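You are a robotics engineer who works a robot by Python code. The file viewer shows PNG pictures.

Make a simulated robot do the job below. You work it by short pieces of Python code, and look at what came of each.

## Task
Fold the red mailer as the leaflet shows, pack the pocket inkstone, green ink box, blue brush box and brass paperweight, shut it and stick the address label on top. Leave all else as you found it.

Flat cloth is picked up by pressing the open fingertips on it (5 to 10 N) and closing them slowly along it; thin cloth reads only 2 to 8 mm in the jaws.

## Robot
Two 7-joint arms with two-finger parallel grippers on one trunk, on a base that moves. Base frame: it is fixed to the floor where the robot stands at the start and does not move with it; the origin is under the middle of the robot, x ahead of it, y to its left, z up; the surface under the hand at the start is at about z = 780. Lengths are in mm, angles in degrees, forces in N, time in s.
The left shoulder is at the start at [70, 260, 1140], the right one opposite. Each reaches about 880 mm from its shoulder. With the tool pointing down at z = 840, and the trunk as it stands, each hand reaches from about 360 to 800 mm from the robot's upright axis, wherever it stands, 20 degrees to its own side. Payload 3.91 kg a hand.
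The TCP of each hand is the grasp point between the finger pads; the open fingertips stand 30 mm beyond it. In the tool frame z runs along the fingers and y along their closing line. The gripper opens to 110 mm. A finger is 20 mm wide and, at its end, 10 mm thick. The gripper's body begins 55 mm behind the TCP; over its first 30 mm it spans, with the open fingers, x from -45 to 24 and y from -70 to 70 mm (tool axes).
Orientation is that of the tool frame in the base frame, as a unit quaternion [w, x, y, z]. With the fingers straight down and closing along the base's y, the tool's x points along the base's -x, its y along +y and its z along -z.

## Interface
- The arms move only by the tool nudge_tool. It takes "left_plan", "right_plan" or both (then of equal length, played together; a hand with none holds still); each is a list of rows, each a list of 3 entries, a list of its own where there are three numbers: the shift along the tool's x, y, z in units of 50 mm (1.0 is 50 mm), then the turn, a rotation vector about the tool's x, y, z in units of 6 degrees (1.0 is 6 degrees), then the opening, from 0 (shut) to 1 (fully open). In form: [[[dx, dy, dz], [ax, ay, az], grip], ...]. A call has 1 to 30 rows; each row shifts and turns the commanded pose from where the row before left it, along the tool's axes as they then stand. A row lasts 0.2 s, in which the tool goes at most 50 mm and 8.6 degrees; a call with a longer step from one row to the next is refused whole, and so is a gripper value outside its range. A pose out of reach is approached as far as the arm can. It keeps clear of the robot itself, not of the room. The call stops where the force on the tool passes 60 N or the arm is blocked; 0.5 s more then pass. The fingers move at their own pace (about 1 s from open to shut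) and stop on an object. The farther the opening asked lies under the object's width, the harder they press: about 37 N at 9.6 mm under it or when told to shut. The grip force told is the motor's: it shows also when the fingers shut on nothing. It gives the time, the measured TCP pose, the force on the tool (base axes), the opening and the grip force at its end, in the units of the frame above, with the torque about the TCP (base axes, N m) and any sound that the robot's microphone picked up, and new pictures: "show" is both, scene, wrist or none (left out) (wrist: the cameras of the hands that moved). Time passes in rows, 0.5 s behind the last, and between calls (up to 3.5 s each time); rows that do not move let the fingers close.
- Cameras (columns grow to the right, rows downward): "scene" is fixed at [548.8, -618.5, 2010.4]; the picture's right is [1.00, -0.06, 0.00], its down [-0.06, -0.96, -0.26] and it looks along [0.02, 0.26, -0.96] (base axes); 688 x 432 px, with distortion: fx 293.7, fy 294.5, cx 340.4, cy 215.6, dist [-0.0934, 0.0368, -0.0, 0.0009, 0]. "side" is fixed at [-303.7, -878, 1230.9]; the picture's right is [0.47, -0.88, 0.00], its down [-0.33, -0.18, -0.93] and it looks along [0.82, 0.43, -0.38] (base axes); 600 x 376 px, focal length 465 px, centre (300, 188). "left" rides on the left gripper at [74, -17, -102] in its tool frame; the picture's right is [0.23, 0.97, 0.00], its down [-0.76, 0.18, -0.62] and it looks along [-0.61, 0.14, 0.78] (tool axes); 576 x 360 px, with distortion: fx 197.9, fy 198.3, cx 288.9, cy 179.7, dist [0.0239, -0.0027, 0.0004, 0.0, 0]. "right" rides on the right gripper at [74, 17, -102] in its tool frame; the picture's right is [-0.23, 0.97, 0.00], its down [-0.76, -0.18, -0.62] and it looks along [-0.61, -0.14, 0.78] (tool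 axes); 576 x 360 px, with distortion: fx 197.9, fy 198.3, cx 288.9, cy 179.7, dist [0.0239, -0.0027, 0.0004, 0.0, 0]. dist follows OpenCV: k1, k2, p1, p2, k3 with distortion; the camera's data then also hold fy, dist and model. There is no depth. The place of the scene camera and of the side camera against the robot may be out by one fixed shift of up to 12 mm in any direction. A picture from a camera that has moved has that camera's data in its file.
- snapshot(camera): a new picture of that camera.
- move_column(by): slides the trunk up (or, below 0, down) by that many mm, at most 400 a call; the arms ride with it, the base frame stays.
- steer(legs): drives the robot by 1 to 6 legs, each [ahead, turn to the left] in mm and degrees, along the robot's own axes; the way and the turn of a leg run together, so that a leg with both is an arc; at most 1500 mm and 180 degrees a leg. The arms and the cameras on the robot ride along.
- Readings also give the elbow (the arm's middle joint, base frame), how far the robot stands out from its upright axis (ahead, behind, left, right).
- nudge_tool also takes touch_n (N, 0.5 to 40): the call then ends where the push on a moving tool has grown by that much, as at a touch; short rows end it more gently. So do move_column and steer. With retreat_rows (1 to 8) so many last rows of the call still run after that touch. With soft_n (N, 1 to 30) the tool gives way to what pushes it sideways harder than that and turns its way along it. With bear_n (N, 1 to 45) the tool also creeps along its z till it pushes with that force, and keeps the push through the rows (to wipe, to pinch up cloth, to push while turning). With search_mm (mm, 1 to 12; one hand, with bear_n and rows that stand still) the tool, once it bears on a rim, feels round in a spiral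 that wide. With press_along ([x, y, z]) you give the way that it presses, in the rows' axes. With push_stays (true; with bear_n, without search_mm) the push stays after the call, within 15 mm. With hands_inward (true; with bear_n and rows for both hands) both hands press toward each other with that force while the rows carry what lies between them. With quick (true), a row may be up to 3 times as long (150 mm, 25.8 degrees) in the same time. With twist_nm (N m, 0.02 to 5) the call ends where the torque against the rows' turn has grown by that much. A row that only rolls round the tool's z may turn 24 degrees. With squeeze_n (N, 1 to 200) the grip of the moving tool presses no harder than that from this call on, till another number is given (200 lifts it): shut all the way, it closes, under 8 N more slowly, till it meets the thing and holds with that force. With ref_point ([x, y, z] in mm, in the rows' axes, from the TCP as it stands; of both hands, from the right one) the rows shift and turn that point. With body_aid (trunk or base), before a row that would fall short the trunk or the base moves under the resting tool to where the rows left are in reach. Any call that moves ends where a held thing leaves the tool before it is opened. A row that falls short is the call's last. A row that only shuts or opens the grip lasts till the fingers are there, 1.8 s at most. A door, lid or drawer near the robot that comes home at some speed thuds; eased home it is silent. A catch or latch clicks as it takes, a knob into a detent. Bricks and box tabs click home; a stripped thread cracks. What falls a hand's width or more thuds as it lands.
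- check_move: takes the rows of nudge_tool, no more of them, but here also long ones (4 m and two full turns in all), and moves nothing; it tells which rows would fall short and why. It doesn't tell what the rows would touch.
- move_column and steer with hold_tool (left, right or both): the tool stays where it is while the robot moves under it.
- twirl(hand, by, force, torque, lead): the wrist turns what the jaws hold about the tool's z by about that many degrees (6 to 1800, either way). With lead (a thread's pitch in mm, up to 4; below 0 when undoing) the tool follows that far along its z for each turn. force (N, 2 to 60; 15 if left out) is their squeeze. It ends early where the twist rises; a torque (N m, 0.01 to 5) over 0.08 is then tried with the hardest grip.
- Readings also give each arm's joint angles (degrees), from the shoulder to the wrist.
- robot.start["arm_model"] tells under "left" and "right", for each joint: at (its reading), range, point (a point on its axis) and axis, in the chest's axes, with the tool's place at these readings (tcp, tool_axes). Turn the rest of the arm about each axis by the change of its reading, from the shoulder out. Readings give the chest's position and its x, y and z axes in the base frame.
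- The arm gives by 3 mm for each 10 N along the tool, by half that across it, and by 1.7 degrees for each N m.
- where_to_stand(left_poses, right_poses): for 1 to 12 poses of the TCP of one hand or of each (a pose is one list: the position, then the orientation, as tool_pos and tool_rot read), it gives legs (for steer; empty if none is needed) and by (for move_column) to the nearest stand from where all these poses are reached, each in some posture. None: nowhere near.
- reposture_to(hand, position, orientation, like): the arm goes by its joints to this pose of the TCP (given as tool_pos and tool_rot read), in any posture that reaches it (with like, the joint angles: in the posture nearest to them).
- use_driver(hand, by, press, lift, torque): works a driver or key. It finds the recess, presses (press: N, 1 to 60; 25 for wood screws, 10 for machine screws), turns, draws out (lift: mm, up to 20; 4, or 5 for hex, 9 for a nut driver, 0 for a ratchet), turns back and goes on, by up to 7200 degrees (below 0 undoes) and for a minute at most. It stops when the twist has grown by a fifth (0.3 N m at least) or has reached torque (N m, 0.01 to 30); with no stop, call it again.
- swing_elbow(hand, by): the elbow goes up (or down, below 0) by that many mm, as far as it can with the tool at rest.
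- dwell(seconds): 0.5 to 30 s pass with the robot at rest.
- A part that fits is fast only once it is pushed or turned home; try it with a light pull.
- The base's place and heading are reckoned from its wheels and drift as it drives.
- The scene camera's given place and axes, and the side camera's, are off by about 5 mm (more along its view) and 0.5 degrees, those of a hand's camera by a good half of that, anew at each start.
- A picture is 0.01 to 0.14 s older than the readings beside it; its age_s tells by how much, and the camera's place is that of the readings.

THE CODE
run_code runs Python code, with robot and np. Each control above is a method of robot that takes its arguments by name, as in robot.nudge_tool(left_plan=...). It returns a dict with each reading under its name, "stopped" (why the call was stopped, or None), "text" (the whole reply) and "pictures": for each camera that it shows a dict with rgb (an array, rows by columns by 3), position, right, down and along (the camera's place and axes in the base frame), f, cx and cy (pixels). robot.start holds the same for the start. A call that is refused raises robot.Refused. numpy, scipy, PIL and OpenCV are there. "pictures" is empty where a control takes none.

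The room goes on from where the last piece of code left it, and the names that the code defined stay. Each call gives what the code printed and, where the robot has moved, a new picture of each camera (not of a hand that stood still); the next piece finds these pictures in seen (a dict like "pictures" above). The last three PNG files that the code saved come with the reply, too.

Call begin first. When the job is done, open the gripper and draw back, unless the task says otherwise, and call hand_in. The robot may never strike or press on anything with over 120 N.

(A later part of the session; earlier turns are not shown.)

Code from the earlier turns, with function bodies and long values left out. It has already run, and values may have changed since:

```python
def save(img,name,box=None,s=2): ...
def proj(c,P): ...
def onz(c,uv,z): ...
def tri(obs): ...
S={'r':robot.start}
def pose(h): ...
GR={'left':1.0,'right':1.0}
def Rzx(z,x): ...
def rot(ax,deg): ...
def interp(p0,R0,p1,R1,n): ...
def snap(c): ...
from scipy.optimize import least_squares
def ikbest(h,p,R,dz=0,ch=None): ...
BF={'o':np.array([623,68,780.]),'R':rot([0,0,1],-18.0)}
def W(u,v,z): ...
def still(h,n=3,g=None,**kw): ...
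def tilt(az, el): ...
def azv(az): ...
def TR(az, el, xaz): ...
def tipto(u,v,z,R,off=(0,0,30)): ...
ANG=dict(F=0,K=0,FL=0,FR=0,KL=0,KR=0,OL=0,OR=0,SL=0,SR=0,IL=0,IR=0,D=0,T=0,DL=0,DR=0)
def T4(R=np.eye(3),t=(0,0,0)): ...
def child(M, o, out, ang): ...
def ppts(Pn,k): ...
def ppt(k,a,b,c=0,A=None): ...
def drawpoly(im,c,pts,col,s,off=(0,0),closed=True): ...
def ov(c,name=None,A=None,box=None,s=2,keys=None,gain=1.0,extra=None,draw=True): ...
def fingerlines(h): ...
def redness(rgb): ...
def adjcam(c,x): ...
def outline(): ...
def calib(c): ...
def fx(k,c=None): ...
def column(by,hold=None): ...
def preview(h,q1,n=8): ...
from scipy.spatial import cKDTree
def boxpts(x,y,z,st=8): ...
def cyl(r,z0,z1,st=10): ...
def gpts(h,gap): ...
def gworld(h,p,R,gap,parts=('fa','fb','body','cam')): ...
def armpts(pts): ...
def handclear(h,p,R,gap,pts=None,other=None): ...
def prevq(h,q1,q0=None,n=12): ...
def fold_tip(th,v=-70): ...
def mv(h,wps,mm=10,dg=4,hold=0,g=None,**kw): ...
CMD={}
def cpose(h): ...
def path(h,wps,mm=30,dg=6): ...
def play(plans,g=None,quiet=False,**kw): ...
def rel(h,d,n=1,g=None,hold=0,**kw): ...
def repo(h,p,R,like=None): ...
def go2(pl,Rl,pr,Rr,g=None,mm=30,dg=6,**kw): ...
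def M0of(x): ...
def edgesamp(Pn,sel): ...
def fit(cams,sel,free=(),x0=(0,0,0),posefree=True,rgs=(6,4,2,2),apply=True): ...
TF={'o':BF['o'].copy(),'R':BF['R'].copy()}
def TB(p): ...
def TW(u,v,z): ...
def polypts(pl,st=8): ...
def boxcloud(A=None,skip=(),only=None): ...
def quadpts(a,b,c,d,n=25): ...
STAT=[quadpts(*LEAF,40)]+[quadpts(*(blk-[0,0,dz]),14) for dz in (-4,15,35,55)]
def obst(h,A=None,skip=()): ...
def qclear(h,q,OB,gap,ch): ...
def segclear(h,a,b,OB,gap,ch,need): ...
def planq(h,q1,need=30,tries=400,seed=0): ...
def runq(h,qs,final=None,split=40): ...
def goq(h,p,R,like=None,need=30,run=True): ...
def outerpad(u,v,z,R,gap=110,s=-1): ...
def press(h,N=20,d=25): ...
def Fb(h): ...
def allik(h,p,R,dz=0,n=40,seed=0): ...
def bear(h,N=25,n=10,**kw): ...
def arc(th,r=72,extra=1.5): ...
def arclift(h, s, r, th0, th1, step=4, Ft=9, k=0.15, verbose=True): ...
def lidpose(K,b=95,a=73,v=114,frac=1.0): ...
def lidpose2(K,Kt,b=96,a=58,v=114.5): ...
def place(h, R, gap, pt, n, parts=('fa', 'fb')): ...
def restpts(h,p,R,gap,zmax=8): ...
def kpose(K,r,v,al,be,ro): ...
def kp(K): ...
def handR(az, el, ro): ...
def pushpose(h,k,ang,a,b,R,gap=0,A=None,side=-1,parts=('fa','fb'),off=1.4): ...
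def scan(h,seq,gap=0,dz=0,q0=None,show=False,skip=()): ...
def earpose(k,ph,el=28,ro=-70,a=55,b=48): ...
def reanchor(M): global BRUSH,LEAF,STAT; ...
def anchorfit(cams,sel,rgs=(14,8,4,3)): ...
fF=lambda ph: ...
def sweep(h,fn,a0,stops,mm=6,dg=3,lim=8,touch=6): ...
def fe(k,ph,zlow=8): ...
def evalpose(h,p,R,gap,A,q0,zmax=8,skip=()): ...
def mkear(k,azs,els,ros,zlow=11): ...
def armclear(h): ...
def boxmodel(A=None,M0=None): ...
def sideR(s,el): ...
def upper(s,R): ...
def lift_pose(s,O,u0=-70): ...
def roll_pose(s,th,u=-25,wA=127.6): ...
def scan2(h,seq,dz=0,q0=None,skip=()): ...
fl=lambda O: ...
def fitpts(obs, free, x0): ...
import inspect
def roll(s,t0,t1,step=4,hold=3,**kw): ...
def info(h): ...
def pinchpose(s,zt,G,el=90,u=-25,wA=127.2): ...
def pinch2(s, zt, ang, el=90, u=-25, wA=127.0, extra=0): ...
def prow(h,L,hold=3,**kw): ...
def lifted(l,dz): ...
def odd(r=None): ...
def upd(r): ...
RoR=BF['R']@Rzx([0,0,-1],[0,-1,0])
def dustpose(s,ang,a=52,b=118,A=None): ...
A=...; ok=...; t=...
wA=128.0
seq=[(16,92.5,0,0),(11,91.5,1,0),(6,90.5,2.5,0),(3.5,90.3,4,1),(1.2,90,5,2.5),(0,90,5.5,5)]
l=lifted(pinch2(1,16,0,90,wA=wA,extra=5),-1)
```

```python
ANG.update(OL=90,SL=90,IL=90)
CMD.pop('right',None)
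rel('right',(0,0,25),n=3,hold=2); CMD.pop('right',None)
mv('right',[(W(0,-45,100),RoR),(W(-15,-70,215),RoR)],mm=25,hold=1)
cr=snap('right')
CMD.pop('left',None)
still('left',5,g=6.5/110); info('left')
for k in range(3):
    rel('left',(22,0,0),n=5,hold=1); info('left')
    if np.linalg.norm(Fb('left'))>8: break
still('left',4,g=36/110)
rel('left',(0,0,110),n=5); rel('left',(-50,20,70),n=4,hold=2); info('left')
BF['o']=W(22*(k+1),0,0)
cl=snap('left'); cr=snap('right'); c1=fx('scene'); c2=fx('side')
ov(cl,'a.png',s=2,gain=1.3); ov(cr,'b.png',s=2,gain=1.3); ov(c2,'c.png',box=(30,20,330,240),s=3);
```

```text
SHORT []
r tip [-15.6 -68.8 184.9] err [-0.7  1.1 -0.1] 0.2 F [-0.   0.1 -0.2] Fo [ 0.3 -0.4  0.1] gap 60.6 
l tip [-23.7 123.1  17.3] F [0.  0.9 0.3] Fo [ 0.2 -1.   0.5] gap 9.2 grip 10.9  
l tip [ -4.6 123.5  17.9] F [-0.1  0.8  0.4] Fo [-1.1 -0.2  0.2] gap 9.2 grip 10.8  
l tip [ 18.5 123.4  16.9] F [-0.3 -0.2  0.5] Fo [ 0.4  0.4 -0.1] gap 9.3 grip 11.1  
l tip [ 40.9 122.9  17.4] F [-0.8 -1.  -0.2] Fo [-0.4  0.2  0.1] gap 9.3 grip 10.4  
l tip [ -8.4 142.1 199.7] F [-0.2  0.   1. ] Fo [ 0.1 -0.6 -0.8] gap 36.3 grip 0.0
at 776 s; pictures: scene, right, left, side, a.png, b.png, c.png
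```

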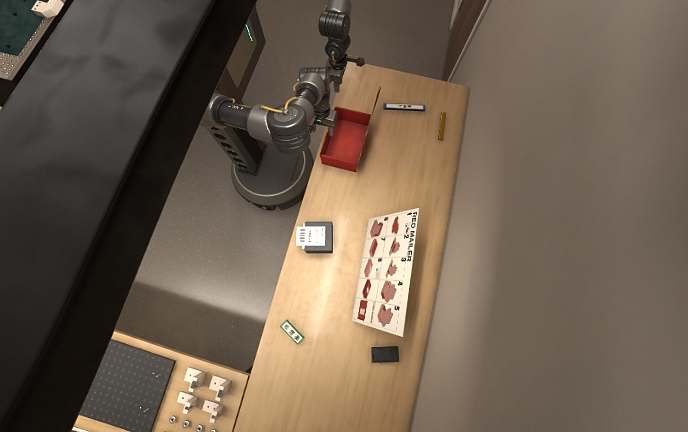

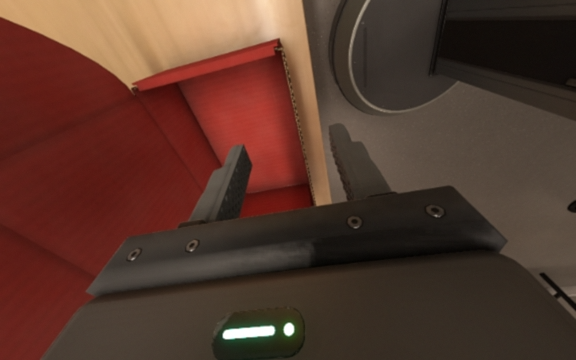

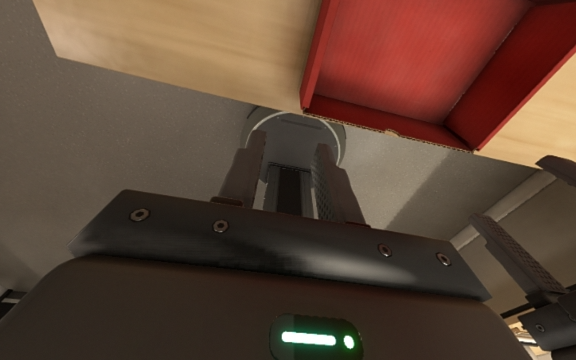

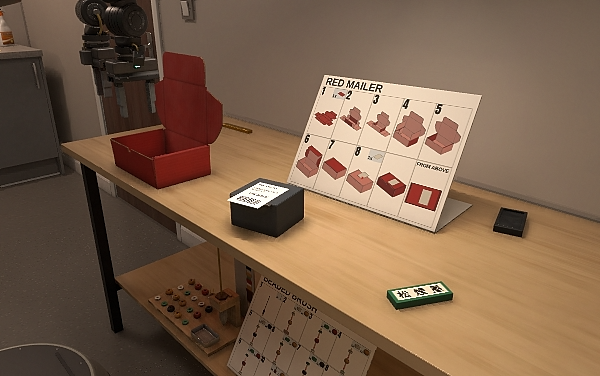

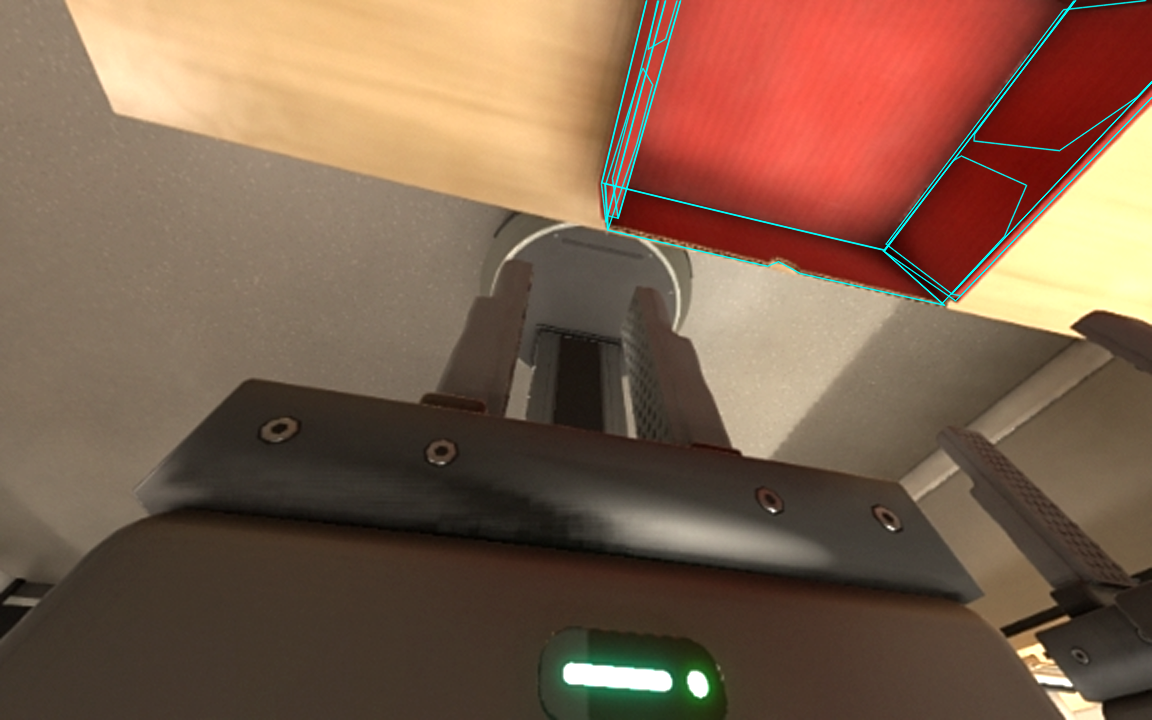

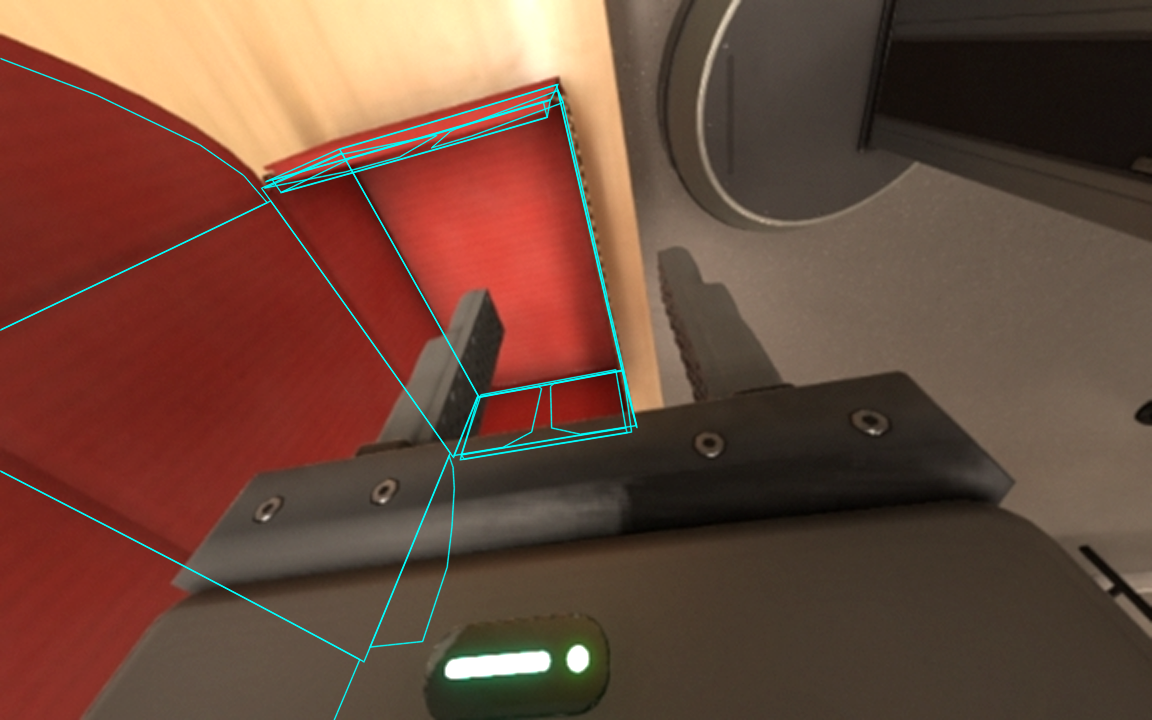

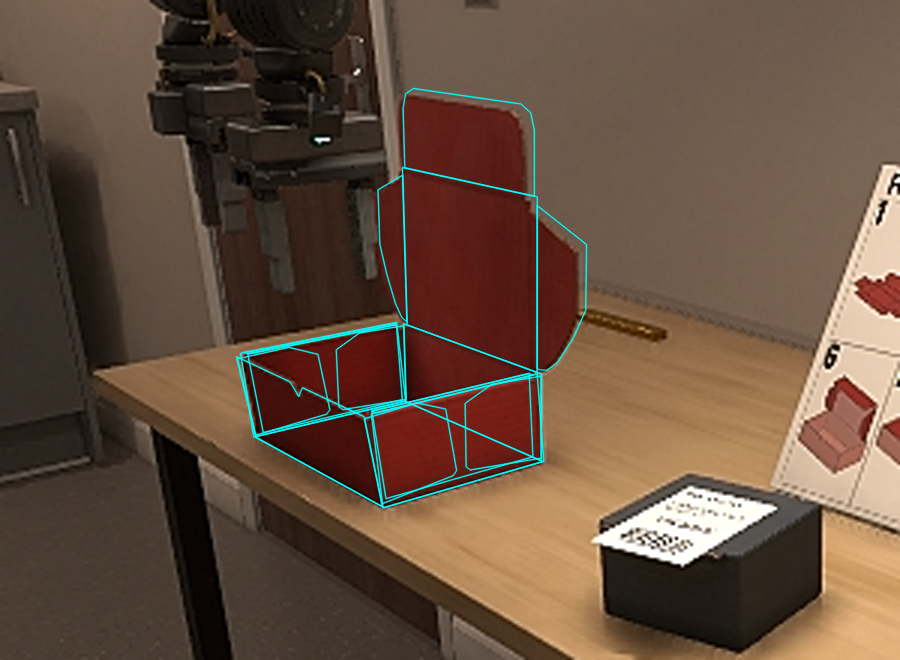

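```python
ANG.update(OR=87,OL=88,K=88)
SELB={'T':[0,3,6],'F':[0,1,4,5],'DR':[2,3,4,5],'DL':[3,4,5],'OR':[0,2]}
x=fit([cl,cr,c1,c2],SELB,free=['F','K','D','DL'],apply=True)
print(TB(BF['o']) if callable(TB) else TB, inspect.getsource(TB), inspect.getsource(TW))
save(c1['rgb'],'a.png',(0,100,480,432),2.6)
for px in [(250,375),(115,332),(72,430),(237,432),(250,372),(281,271),(322,150)]:
    print(px,[np.round(TB(onz(c1,np.array([px],float),z)[0])) for z in (780,)],np.round(onz(c1,np.array([px],float),780)[0]))
print(S['r']['robot x, y, heading'],TB(np.r_[S['r']['robot x, y, heading'][:2],780]))
```

```text
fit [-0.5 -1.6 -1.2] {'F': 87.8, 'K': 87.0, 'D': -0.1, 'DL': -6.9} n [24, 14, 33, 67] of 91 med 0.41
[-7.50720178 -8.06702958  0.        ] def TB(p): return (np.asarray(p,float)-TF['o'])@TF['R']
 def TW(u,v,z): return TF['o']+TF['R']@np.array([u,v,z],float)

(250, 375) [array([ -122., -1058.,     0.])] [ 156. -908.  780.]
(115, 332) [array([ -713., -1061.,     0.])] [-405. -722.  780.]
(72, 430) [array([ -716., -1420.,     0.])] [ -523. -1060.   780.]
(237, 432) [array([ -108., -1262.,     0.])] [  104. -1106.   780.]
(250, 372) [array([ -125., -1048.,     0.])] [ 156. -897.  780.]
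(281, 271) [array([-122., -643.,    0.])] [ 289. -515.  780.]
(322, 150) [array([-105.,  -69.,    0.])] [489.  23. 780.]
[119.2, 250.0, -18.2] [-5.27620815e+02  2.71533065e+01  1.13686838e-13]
at 776 s; pictures: a.png
```

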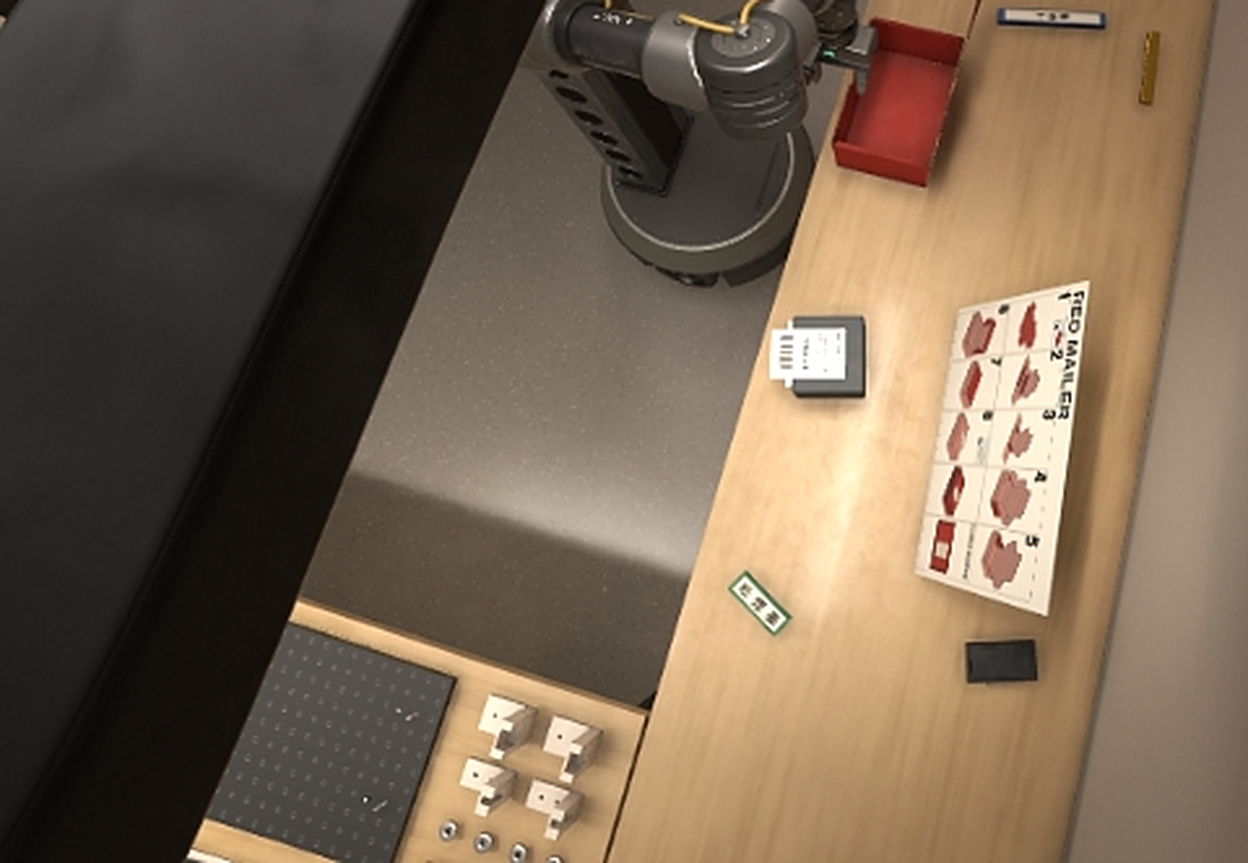

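```python
save(c2['rgb'],'a.png',(370,170,560,330),6)
save(c1['rgb'],'b.png',(265,295,435,385),7)
```

```text
at 776 s; pictures: a.png, b.png
```

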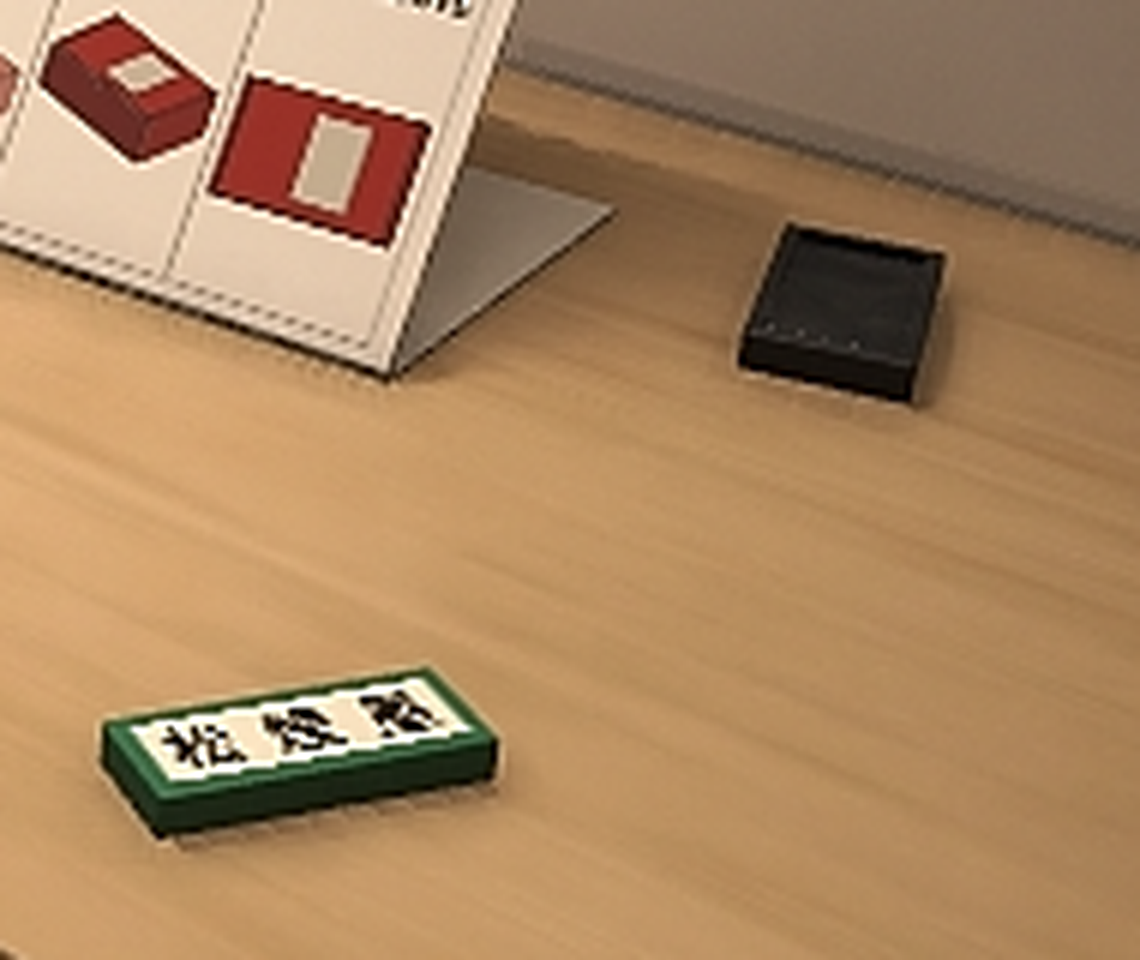

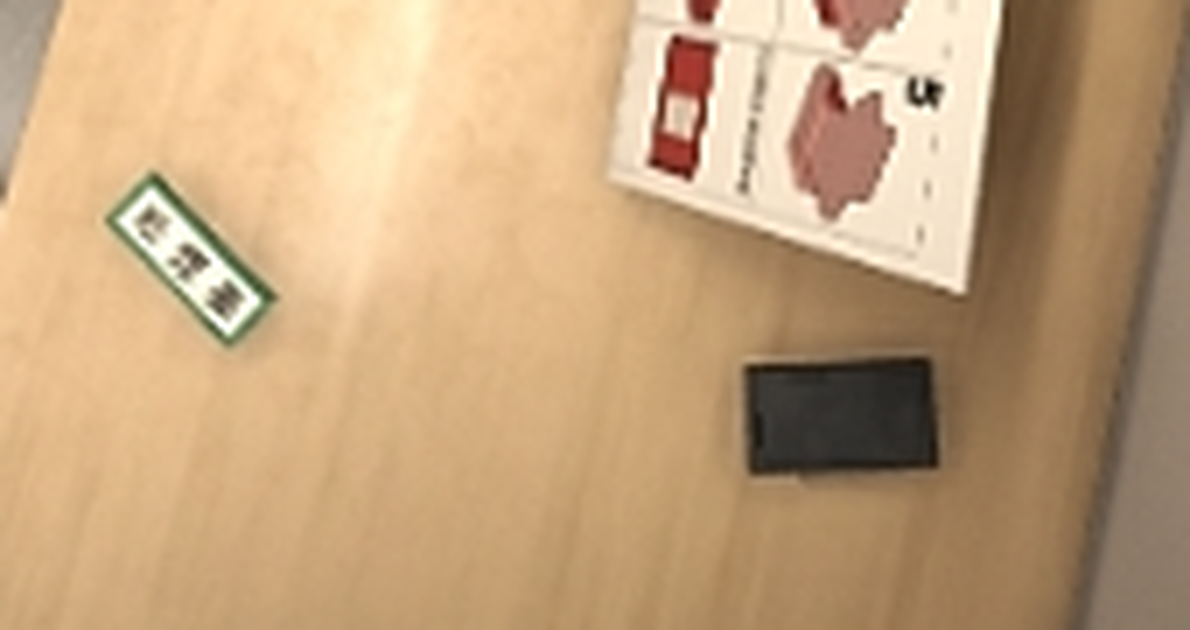

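```python
sa=lambda X,Y:np.array([370+X/6-.5,170+Y/6-.5]); sb=lambda X,Y:np.array([265+X/7-.5,295+Y/7-.5])
ITEM={}
for nm,prs in {'stone':[((740,335),(745,362)),((790,225),(932,357)),((947,252),(938,467)),((918,368),(750,473))],
               'ink':[((102,722),(153,172)),((432,667),(277,297)),((498,738),(232,347)),((158,800),(107,217))]}.items():
    Pp=[]
    for a,b in prs:
        p,res=tri([(c2,sa(*a)),(c1,sb(*b))]); Pp.append(TB(p)); print(nm,np.round(TB(p),1),res)
    Pp=np.array(Pp); d=(Pp[1]-Pp[0]+Pp[2]-Pp[3])/2; w=(Pp[3]-Pp[0]+Pp[2]-Pp[1])/2
    ITEM[nm]=Pp; print(' centre',np.round(Pp.mean(0)),'L',round(np.linalg.norm(d)),'W',round(np.linalg.norm(w)),'az',round(np.degrees(np.arctan2(d[1],d[0])),1))
print('stand foot',np.round(TB(onz(c2,sa(615,208)[None],781)[0])),np.round(TB(onz(c2,sa(390,378)[None],781)[0])))
print('bottoms',[np.round(TB(onz(c2,sa(*q)[None],780)[0])) for q in [(738,368),(913,402),(160,838),(496,778)]])
def fakech(u,v,hd,z):
    Rr=TF['R']@rot([0,0,1],hd); p=TW(u,v,0); p[2]=z
    return p-Rr[:,0]*4,Rr
def Rdown(az,lean=0,laz=0,F=None):
    F=F or TF; R0=Rzx([0,0,-1],azv(az))
    if lean: R0=rot(np.cross([0,0,-1.],azv(laz)),lean)@R0
    return F['R']@R0
tree=cKDTree(np.vstack(STAT))
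for (u,v,hd,z) in [(-470,-650,40,1150),(-470,-650,55,1150),(-470,-690,40,1150),(-470,-690,40,1100),(-450,-690,50,1150),(-450,-690,50,1200)]:
    for az in (20,200):
      for lean in (0,12):
        R=Rdown(az,lean,20); p=TW(372,-830,35); m,q,pts=ikbest('right',p,R,ch=fakech(u,v,hd,z)); c,rr=armpts(pts)
        print((u,v,hd,z),az,lean,'m',round(m),np.round(q),'arm cl',round((tree.query(c)[0]-rr).min()),'hand',round(tree.query(gworld('right',p,R,85))[0].min()))
```

```text
stone [ 302.2 -828.9   14.8] [array([ 1.5, -0. ]), array([-0.2, -0.8])]
stone [ 402.3 -801.2   15.7] [array([ 1.3, -0. ]), array([-0.2, -0.7])]
stone [ 416.6 -854.6   18.1] [array([ 2.2, -0.1]), array([-0.3, -1.2])]
stone [ 317.8 -883.5   16.9] [array([ 2., -0.]), array([-0.2, -1. ])]
 centre [ 360. -842.   16.] L 103 W 56 az 15.9
ink [ -44.7 -814.8   14.9] [array([2.3, 0.2]), array([-0.3, -0.9])]
ink [  42.2 -861.7   14.9] [array([1.7, 0.1]), array([-0.2, -0.7])]
ink [  24.9 -892.6   15.3] [array([2.5, 0.2]), array([-0.2, -1. ])]
ink [ -62.6 -845.1   14.8] [array([2.3, 0.2]), array([-0.3, -0.8])]
 centre [ -10. -854.   15.] L 99 W 35 az -28.4
stand foot [ 400. -732.    1.] [ 209. -747.    1.]
bottoms [array([ 305., -826.,    0.]), array([ 324., -879.,    0.]), array([ -60., -841.,    0.]), array([  27., -889.,    0.])]
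(-470, -650, 40, 1150) 20 0 m 15 [  90.   47. -132.   30.  -65.   36.  -79.] arm cl 7 hand 44
(-470, -650, 40, 1150) 20 12 m 24 [  91.   63. -113.   57.  -60.    9.  -72.] arm cl 51 hand 49
(-470, -650, 40, 1150) 200 0 m 15 [  90.   47. -132.   30.  -65.   36.  101.] arm cl 6 hand 44
(-470, -650, 40, 1150) 200 12 m 24 [  90.   63. -112.   57.  -60.    9.  107.] arm cl 51 hand 49
(-470, -650, 55, 1150) 20 0 m 13 [  94.   77. -120.   47.  -71.   18.  -82.] arm cl 26 hand 44
(-470, -650, 55, 1150) 20 12 m 38 [-28. 100. -11.  72. -43.  15. -62.] arm cl 51 hand 49
(-470, -650, 55, 1150) 200 0 m 13 [  94.   77. -120.   47.  -71.   18.   98.] arm cl 26 hand 44
(-470, -650, 55, 1150) 200 12 m 23 [ 75.  89. -93.  67. -61.   4. 105.] arm cl 51 hand 49
(-470, -690, 40, 1150) 20 0 m 15 [  90.   43. -132.   30.  -65.   35.  -75.] arm cl 9 hand 44
(-470, -690, 40, 1150) 20 12 m 24 [  91.   59. -113.   57.  -60.    8.  -68.] arm cl 51 hand 49
(-470, -690, 40, 1150) 200 0 m 15 [  90.   43. -132.   30.  -65.   36.  105.] arm cl 8 hand 44
(-470, -690, 40, 1150) 200 12 m 24 [  91.   59. -113.   57.  -60.    8.  112.] arm cl 51 hand 49
(-470, -690, 40, 1100) 20 0 m 13 [  97.   45. -134.   34.  -71.   34.  -77.] arm cl 9 hand 44
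(-470, -690, 40, 1100) 20 12 m 20 [ 100.   60. -118.   60.  -64.    9.  -67.] arm cl 51 hand 49
(-470, -690, 40, 1100) 200 0 m 13 [  97.   45. -134.   34.  -71.   34.  103.] arm cl 9 hand 44
(-470, -690, 40, 1100) 200 12 m 20 [ 100.   60. -118.   60.  -64.    9.  113.] arm cl 51 hand 49
(-450, -690, 50, 1150) 20 0 m 15 [  96.   70. -121.   56.  -69.   16.  -71.] arm cl 31 hand 44
(-450, -690, 50, 1150) 20 12 m 22 [  89.   81. -106.   73.  -62.    0.  -66.] arm cl 51 hand 49
(-450, -690, 50, 1150) 200 0 m 15 [  96.   70. -121.   56.  -69.   16.  109.] arm cl 31 hand 44
(-450, -690, 50, 1150) 200 12 m 21 [  88.   81. -105.   73.  -63.   -0.  113.] arm cl 51 hand 49
(-450, -690, 50, 1200) 20 0 m 21 [  85.   68. -116.   52.  -63.   17.  -71.] arm cl 30 hand 44
(-450, -690, 50, 1200) 20 12 m 29 [  76.   78. -102.   70.  -55.    1.  -66.] arm cl 51 hand 49
(-450, -690, 50, 1200) 200 0 m 21 [  84.   68. -116.   52.  -63.   17.  109.] arm cl 30 hand 44
(-450, -690, 50, 1200) 200 12 m 29 [  75.   78. -100.   70.  -55.    1.  113.] arm cl 51 hand 49
at 776 s; pictures: none, as the robot has not moved
```

```python
def RF():
    x,y,hd=S['r']['robot x, y, heading']; return {'o':np.array([x,y,780.]),'R':rot([0,0,1],hd)}
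def RW(x,y,z): F=RF(); return F['o']+F['R']@np.array([x,y,z],float)
def where():
    x,y,hd=S['r']['robot x, y, heading']; t=TB([x,y,780]); a=hd-np.degrees(np.arctan2(TF['R'][1,0],TF['R'][0,0]))
    print('robot T',np.round(t[:2]),'heading',round(a,1),'out',S['r']['stands out']); return t[0],t[1],a
def drive(legs,**kw):
    r=upd(robot.steer(legs=[[float(a),float(b)] for a,b in legs],**kw)); CMD.clear(); print('drive',r['stopped'],odd(r)); return where()
def carry(z=270,x=400,y=190):
    go2(RW(x,y,z),Rdown(0,F=RF()),RW(x,-y,z),Rdown(0,F=RF()),mm=25,dg=6,quiet=True)
    print(S['r']['left_joint angles'],S['r']['right_joint angles'])
CMD.clear()
mv('right',[(W(-120,-120,260),RoR)],mm=25)
carry(); where()
drive([(0,-86)])
cl=snap('left'); cr=snap('right')
```

```text
r tip [-122.2 -118.8  229.4] err [-2.5  1.4 -0.6] 0.7 F [ 0.6 -0.5  0.1] Fo [ 0.1 -0.1  0. ] gap 60.6 
[114.8, 28.1, -112.0, 132.6, -68.1, 9.7, 11.9] [114.9, 28.0, -111.1, 133.2, -69.0, 9.8, 13.5]
robot T [-528.   27.] heading 0.5 out [502.0, 284.0, 486.0, 485.0]
drive None []
robot T [-526.   26.] heading -88.3 out [502.0, 284.0, 486.0, 486.0]
at 786 s; pictures: scene, right, left, side
```

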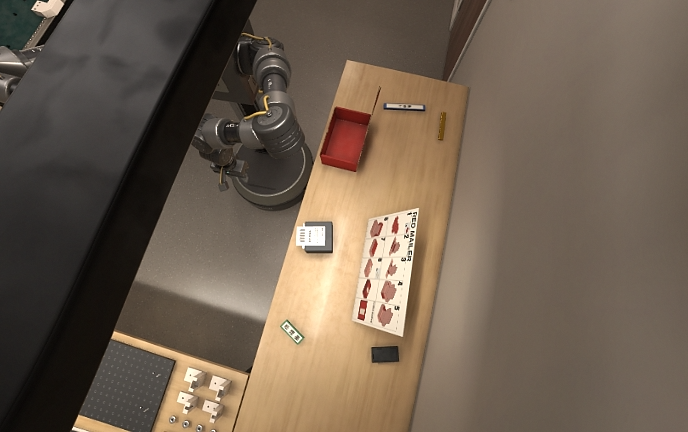

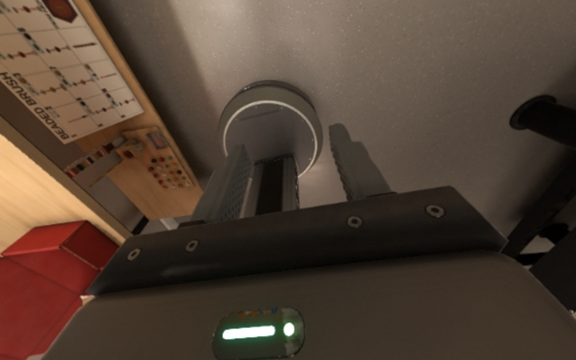

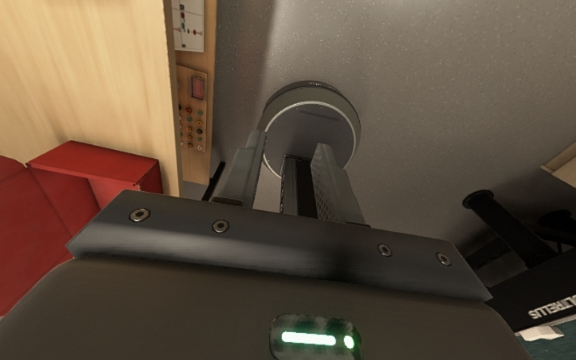

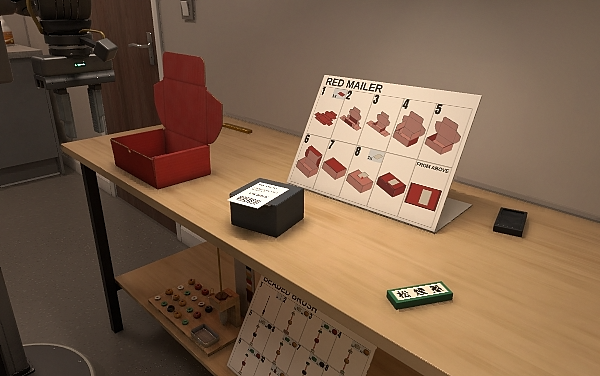

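```python
print('leg',np.round(TB(onz(cl,np.array([[478.,200]]),0)[0])),np.round(TB(onz(cr,np.array([[533.,112]]),0)[0])),'corner',np.round(TB(onz(cl,np.array([[540.,168]]),780)[0])),np.round(TB(onz(cl,np.array([[540.,168]]),0)[0])))
print('shelf edge',[np.round(TB(onz(cl,np.array([q],float),z)[0])) for q in [(216,60),(210,175)] for z in (200,300)])
drive([(0,3.0),(400,0)])
cl=snap('left'); cr=snap('right')
```

```text
leg [-2051.   277.  -780.] [-2003.   256.  -780.] corner [-919. -328.    0.] [-2201.   -82.  -780.]
shelf edge [array([ -55., -244., -580.]), array([ -82., -265., -480.]), array([ -33.,  374., -580.]), array([ -62.,  288., -480.])]
drive None []
robot T [-494. -373.] heading -85.3 out [504.0, 284.0, 486.0, 485.0]
at 789 s; pictures: scene, right, left, side
```

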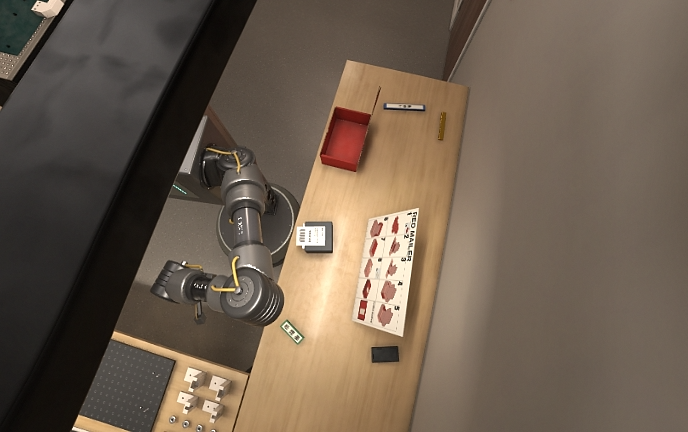

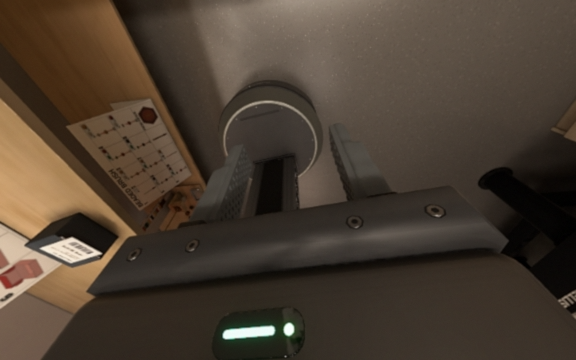

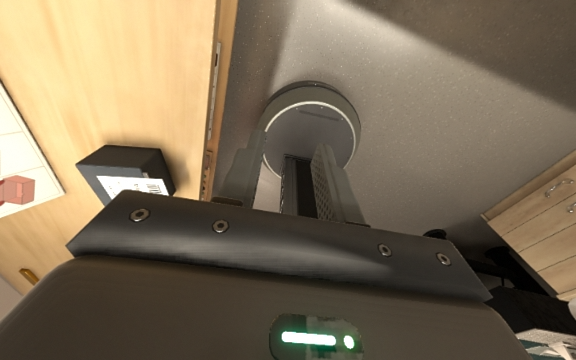

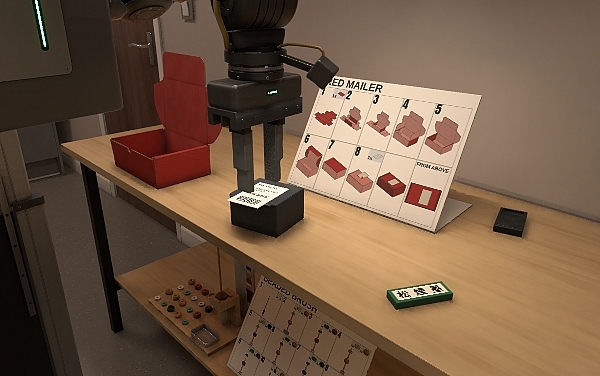

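```python
drive([(290,0),(0,42)])
Rk=Rdown(-28.4)
pk=TW(-10,-854,0)
mv('left',[(pk+[0,0,150]+TF['R']@azv(-28.4)*10,Rk)],mm=25,hold=3,g=0.7)
cl=snap('left')
save(cl['rgb'],'a.png',None,2)
im=ov(cl,'a.png',s=2,draw=False,extra=[[TW(*q) for q in ITEM['ink']]])
```

```text
drive None []
robot T [-466. -666.] heading -42.3 out [502.0, 284.0, 485.0, 486.0]
l tip [  18.7 -849.7  121.3] err [-0.7  0.8  1.3] 0.1 F [0.5 0.6 0. ] Fo [ 0.2 -0.  -0.1] gap 76.5
at 795 s; pictures: scene, right, left, side, a.png
```

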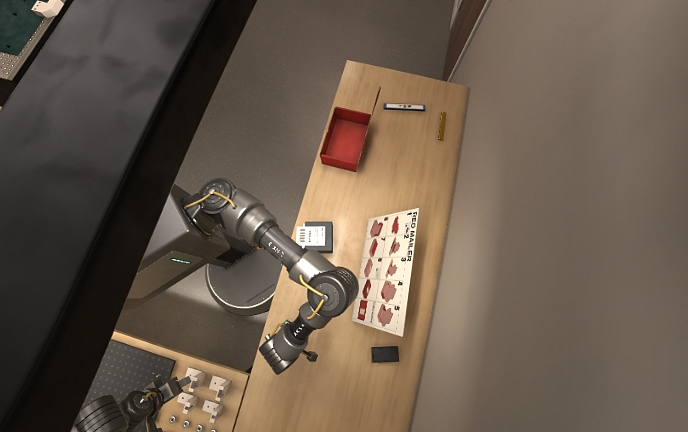

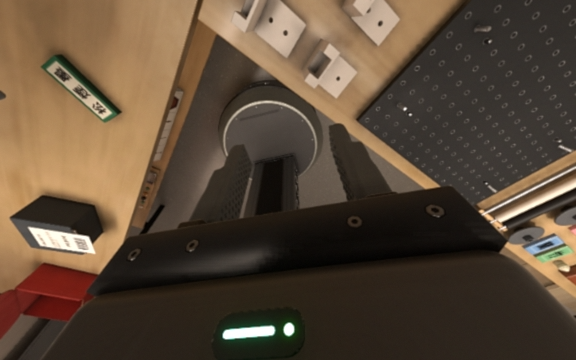

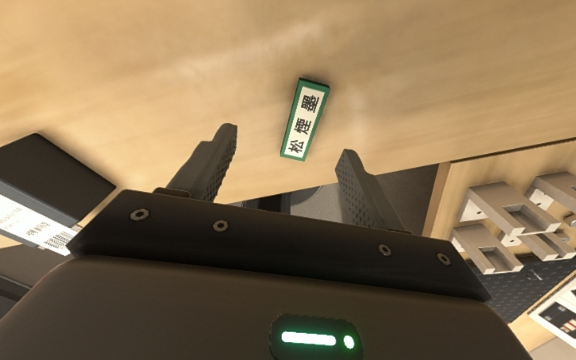

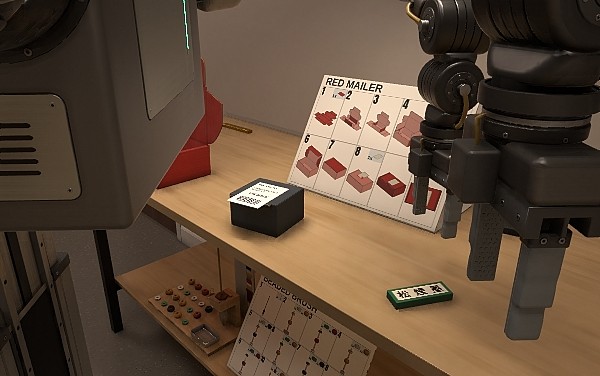

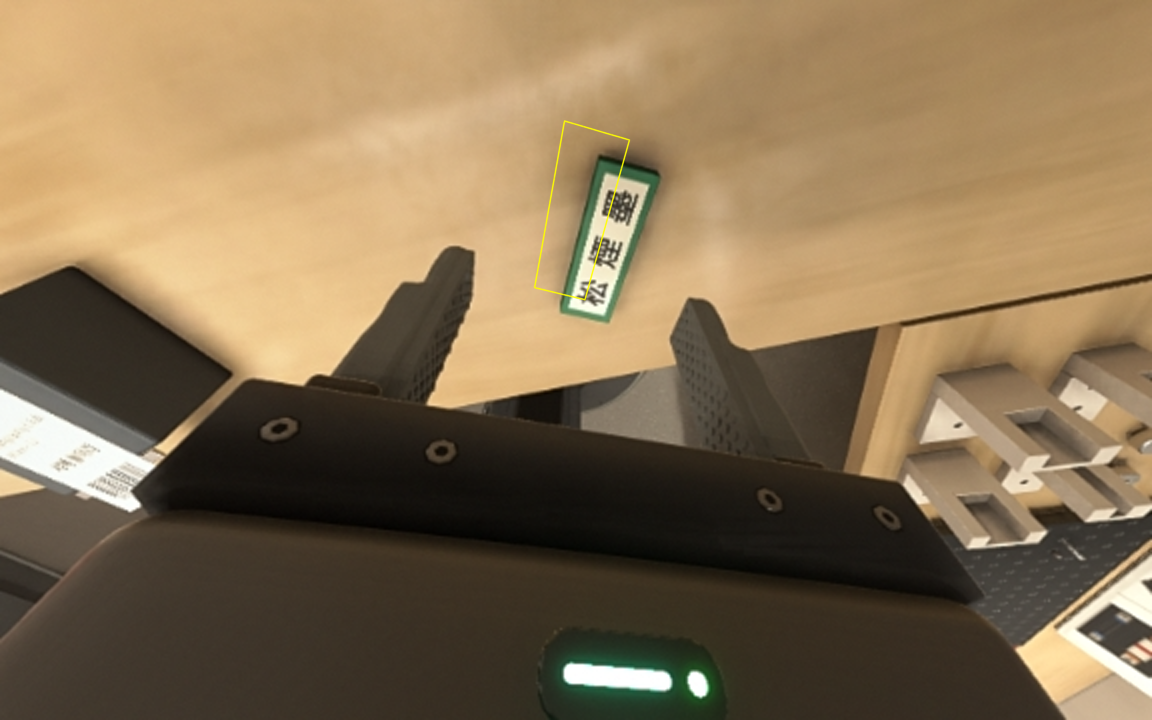

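```python
def px2(*a): return np.array(a,float).reshape(-1,2)/2-0.25
def anchor_pts(obs,lines=(),apply=True):
    # obs: (cam, pixel, T-point); lines: (cam,pixel,z,u_T) for the table's front edge
    c0=np.mean([TW(*o[2]) for o in obs],0)
    def Mx(x):
        Q=rot([0,0,1],x[2]); M=np.eye(4); M[:3,:3]=Q; M[:3,3]=c0+[x[0],x[1],0]-Q@c0; return M
    def f(x):
        M=Mx(x); Mi=np.linalg.inv(M); r=[]
        for c,uv,q in obs: r+=list(proj(c,M[:3,:3]@TW(*q)+M[:3,3])[0]-uv)
        for c,uv,z,u in lines:
            w=onz(c,np.array([uv],float),z)[0]; r.append((TB(Mi[:3,:3]@w+Mi[:3,3])[0]-u)/1.5)
        return np.array(r)
    o=least_squares(f,[0,0,0],loss='soft_l1'); print('anchor',np.round(o.x,1),np.round(o.fun,1))
    if apply: reanchor(Mx(o.x))
    return o.x
pp=px2(560,312,600,158,659,176,608,322)
cr=snap('right')
obs=[(cl,pp[i],ITEM['ink'][i]) for i in range(4)]
ln=[(cl,px2(445,407)[0],780,-123),(cl,px2(878,326)[0],780,-123),(cr,(203,0),780,-123),(cr,(127,235),780,-123)]
anchor_pts(obs,ln)
Q=onz(cl,pp,795); ck=Q.mean(0); d=(Q[1]-Q[0]+Q[2]-Q[3])/2; print(np.round(TB(ck),1),np.linalg.norm(d),np.linalg.norm(Q[3]-Q[0]),np.degrees(np.arctan2(*(TF['R'].T@d)[[1,0]])))
Rk=Rzx([0,0,-1],d/np.linalg.norm(d))
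mv('left',[(np.r_[ck[:2],780+75],Rk)],mm=20,hold=3,g=0.55)
cl=snap('left'); ov(cl,'a.png',s=2,draw=False,extra=[[TW(*q) for q in ITEM['ink']]]); ov(cr,'b.png',s=2,draw=False,extra=[[TW(*q) for q in ITEM['ink']],[TW(-123,-1300,0),TW(-123,-900,0),TW(-123,-700,0),TW(-123,-300,0)],[TW(35,-404,68),TW(69,-523,68),TW(-35,-550,68),TW(-69,-431,68)]]);
```

```text
anchor [-26.6  -4.2  -0.8] [ 0.6 -0.1 -0.3  2.2  0.3  2.   0.3  0.7 -0.5 -2.2 -3.2 -1.2]
[  -8.6 -853.5   15. ] 100.72227459648634 35.25866750065288 -28.47661290602765
l tip [  12.4 -843.9   45.7] err [0.5 1.3 0.7] 0.2 F [-0.3 -0.  -0.5] Fo [-0.3  0.2 -0.4] gap 60.1
at 797 s; pictures: scene, left, side, a.png, b.png
```

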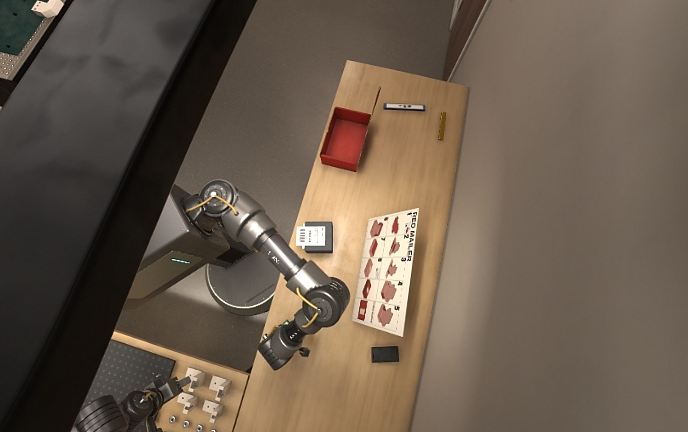

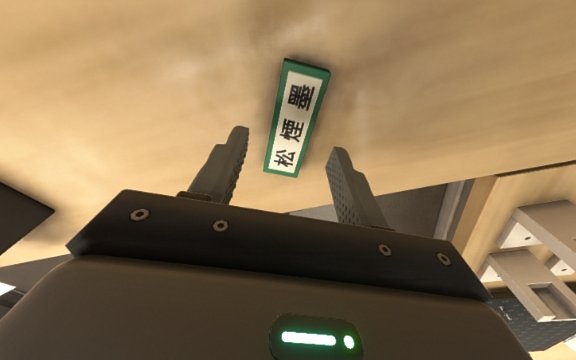

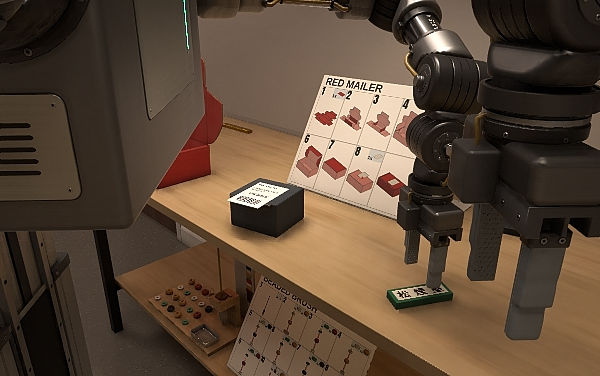

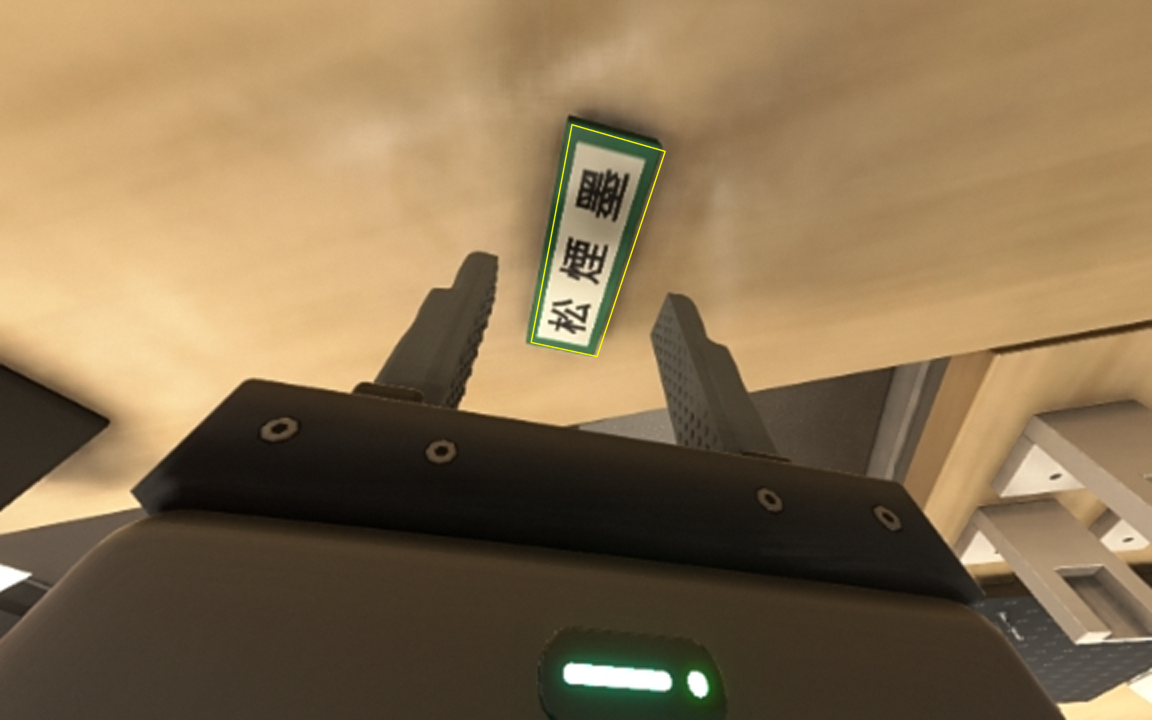

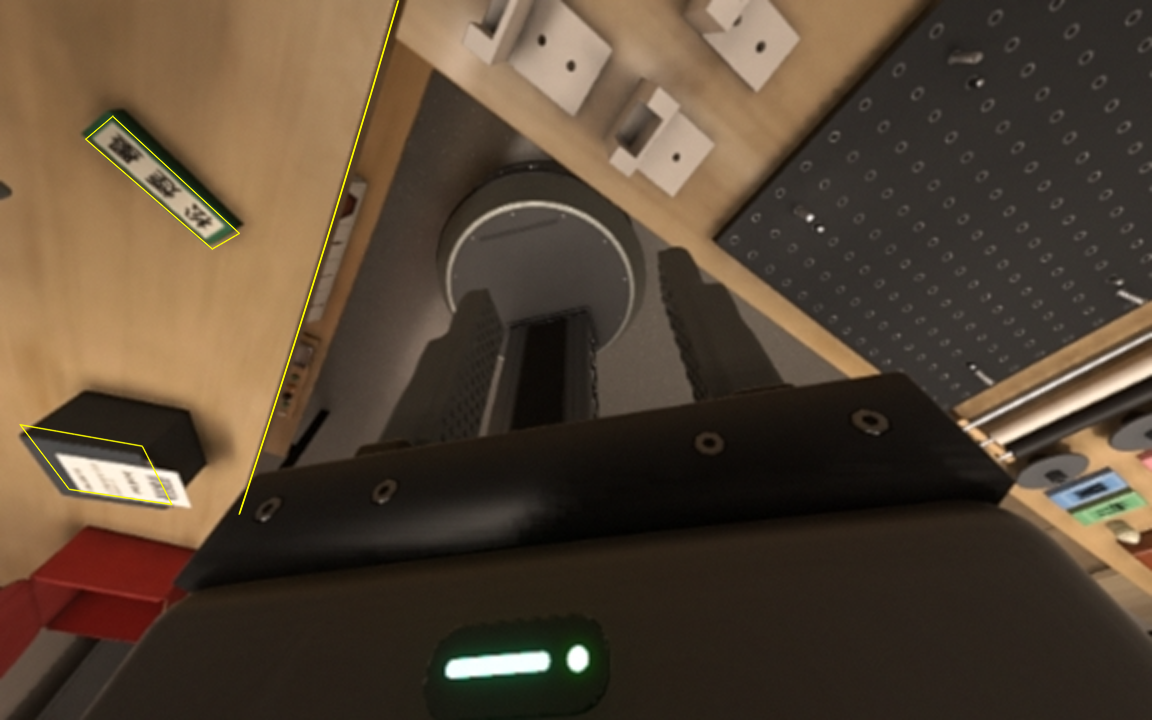

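```python
mv('left',[(np.r_[ck[:2],780+35],Rk)],mm=10,hold=2,touch_n=8)
still('left',8,g=0.1,squeeze_n=15); info('left')
HOLD={'left':dict(z=pose('left')[0][2]-780)}
rel('left',(0,0,40),n=4,hold=3); info('left'); print(S['r']['left_mean force'],HOLD)
rel('left',(0,0,180),n=6,hold=2); info('left')
cl=snap('left'); ov(cl,'a.png',s=2,draw=False);
```

```text
l tip [  13.5 -841.8    6.5] err [1.5 3.4 1.5] 0.2 F [ 0.3  1.1 -0.2] Fo [-0.3 -0.3 -0.3] gap 60.1 
l tip [  13.7 -841.7    6.8] F [0.  0.2 0.7] Fo [-0.4 -0.1 -0.1] gap 35.4 grip 14.2  
l tip [  12.5 -843.7   44.8] F [-0.4  0.4 -0.2] Fo [ 0.2  0.3 -0.4] gap 35.4 grip 13.8  
[0.09, 0.19, -0.13] {'left': {'z': np.float64(36.799999999999955)}}
l tip [  13.4 -844.4  226.9] F [ 0.6 -0.2 -0.2] Fo [-0.2 -0.2 -0.7] gap 35.4 grip 14.1
at 806 s; pictures: scene, left, side, a.png
```

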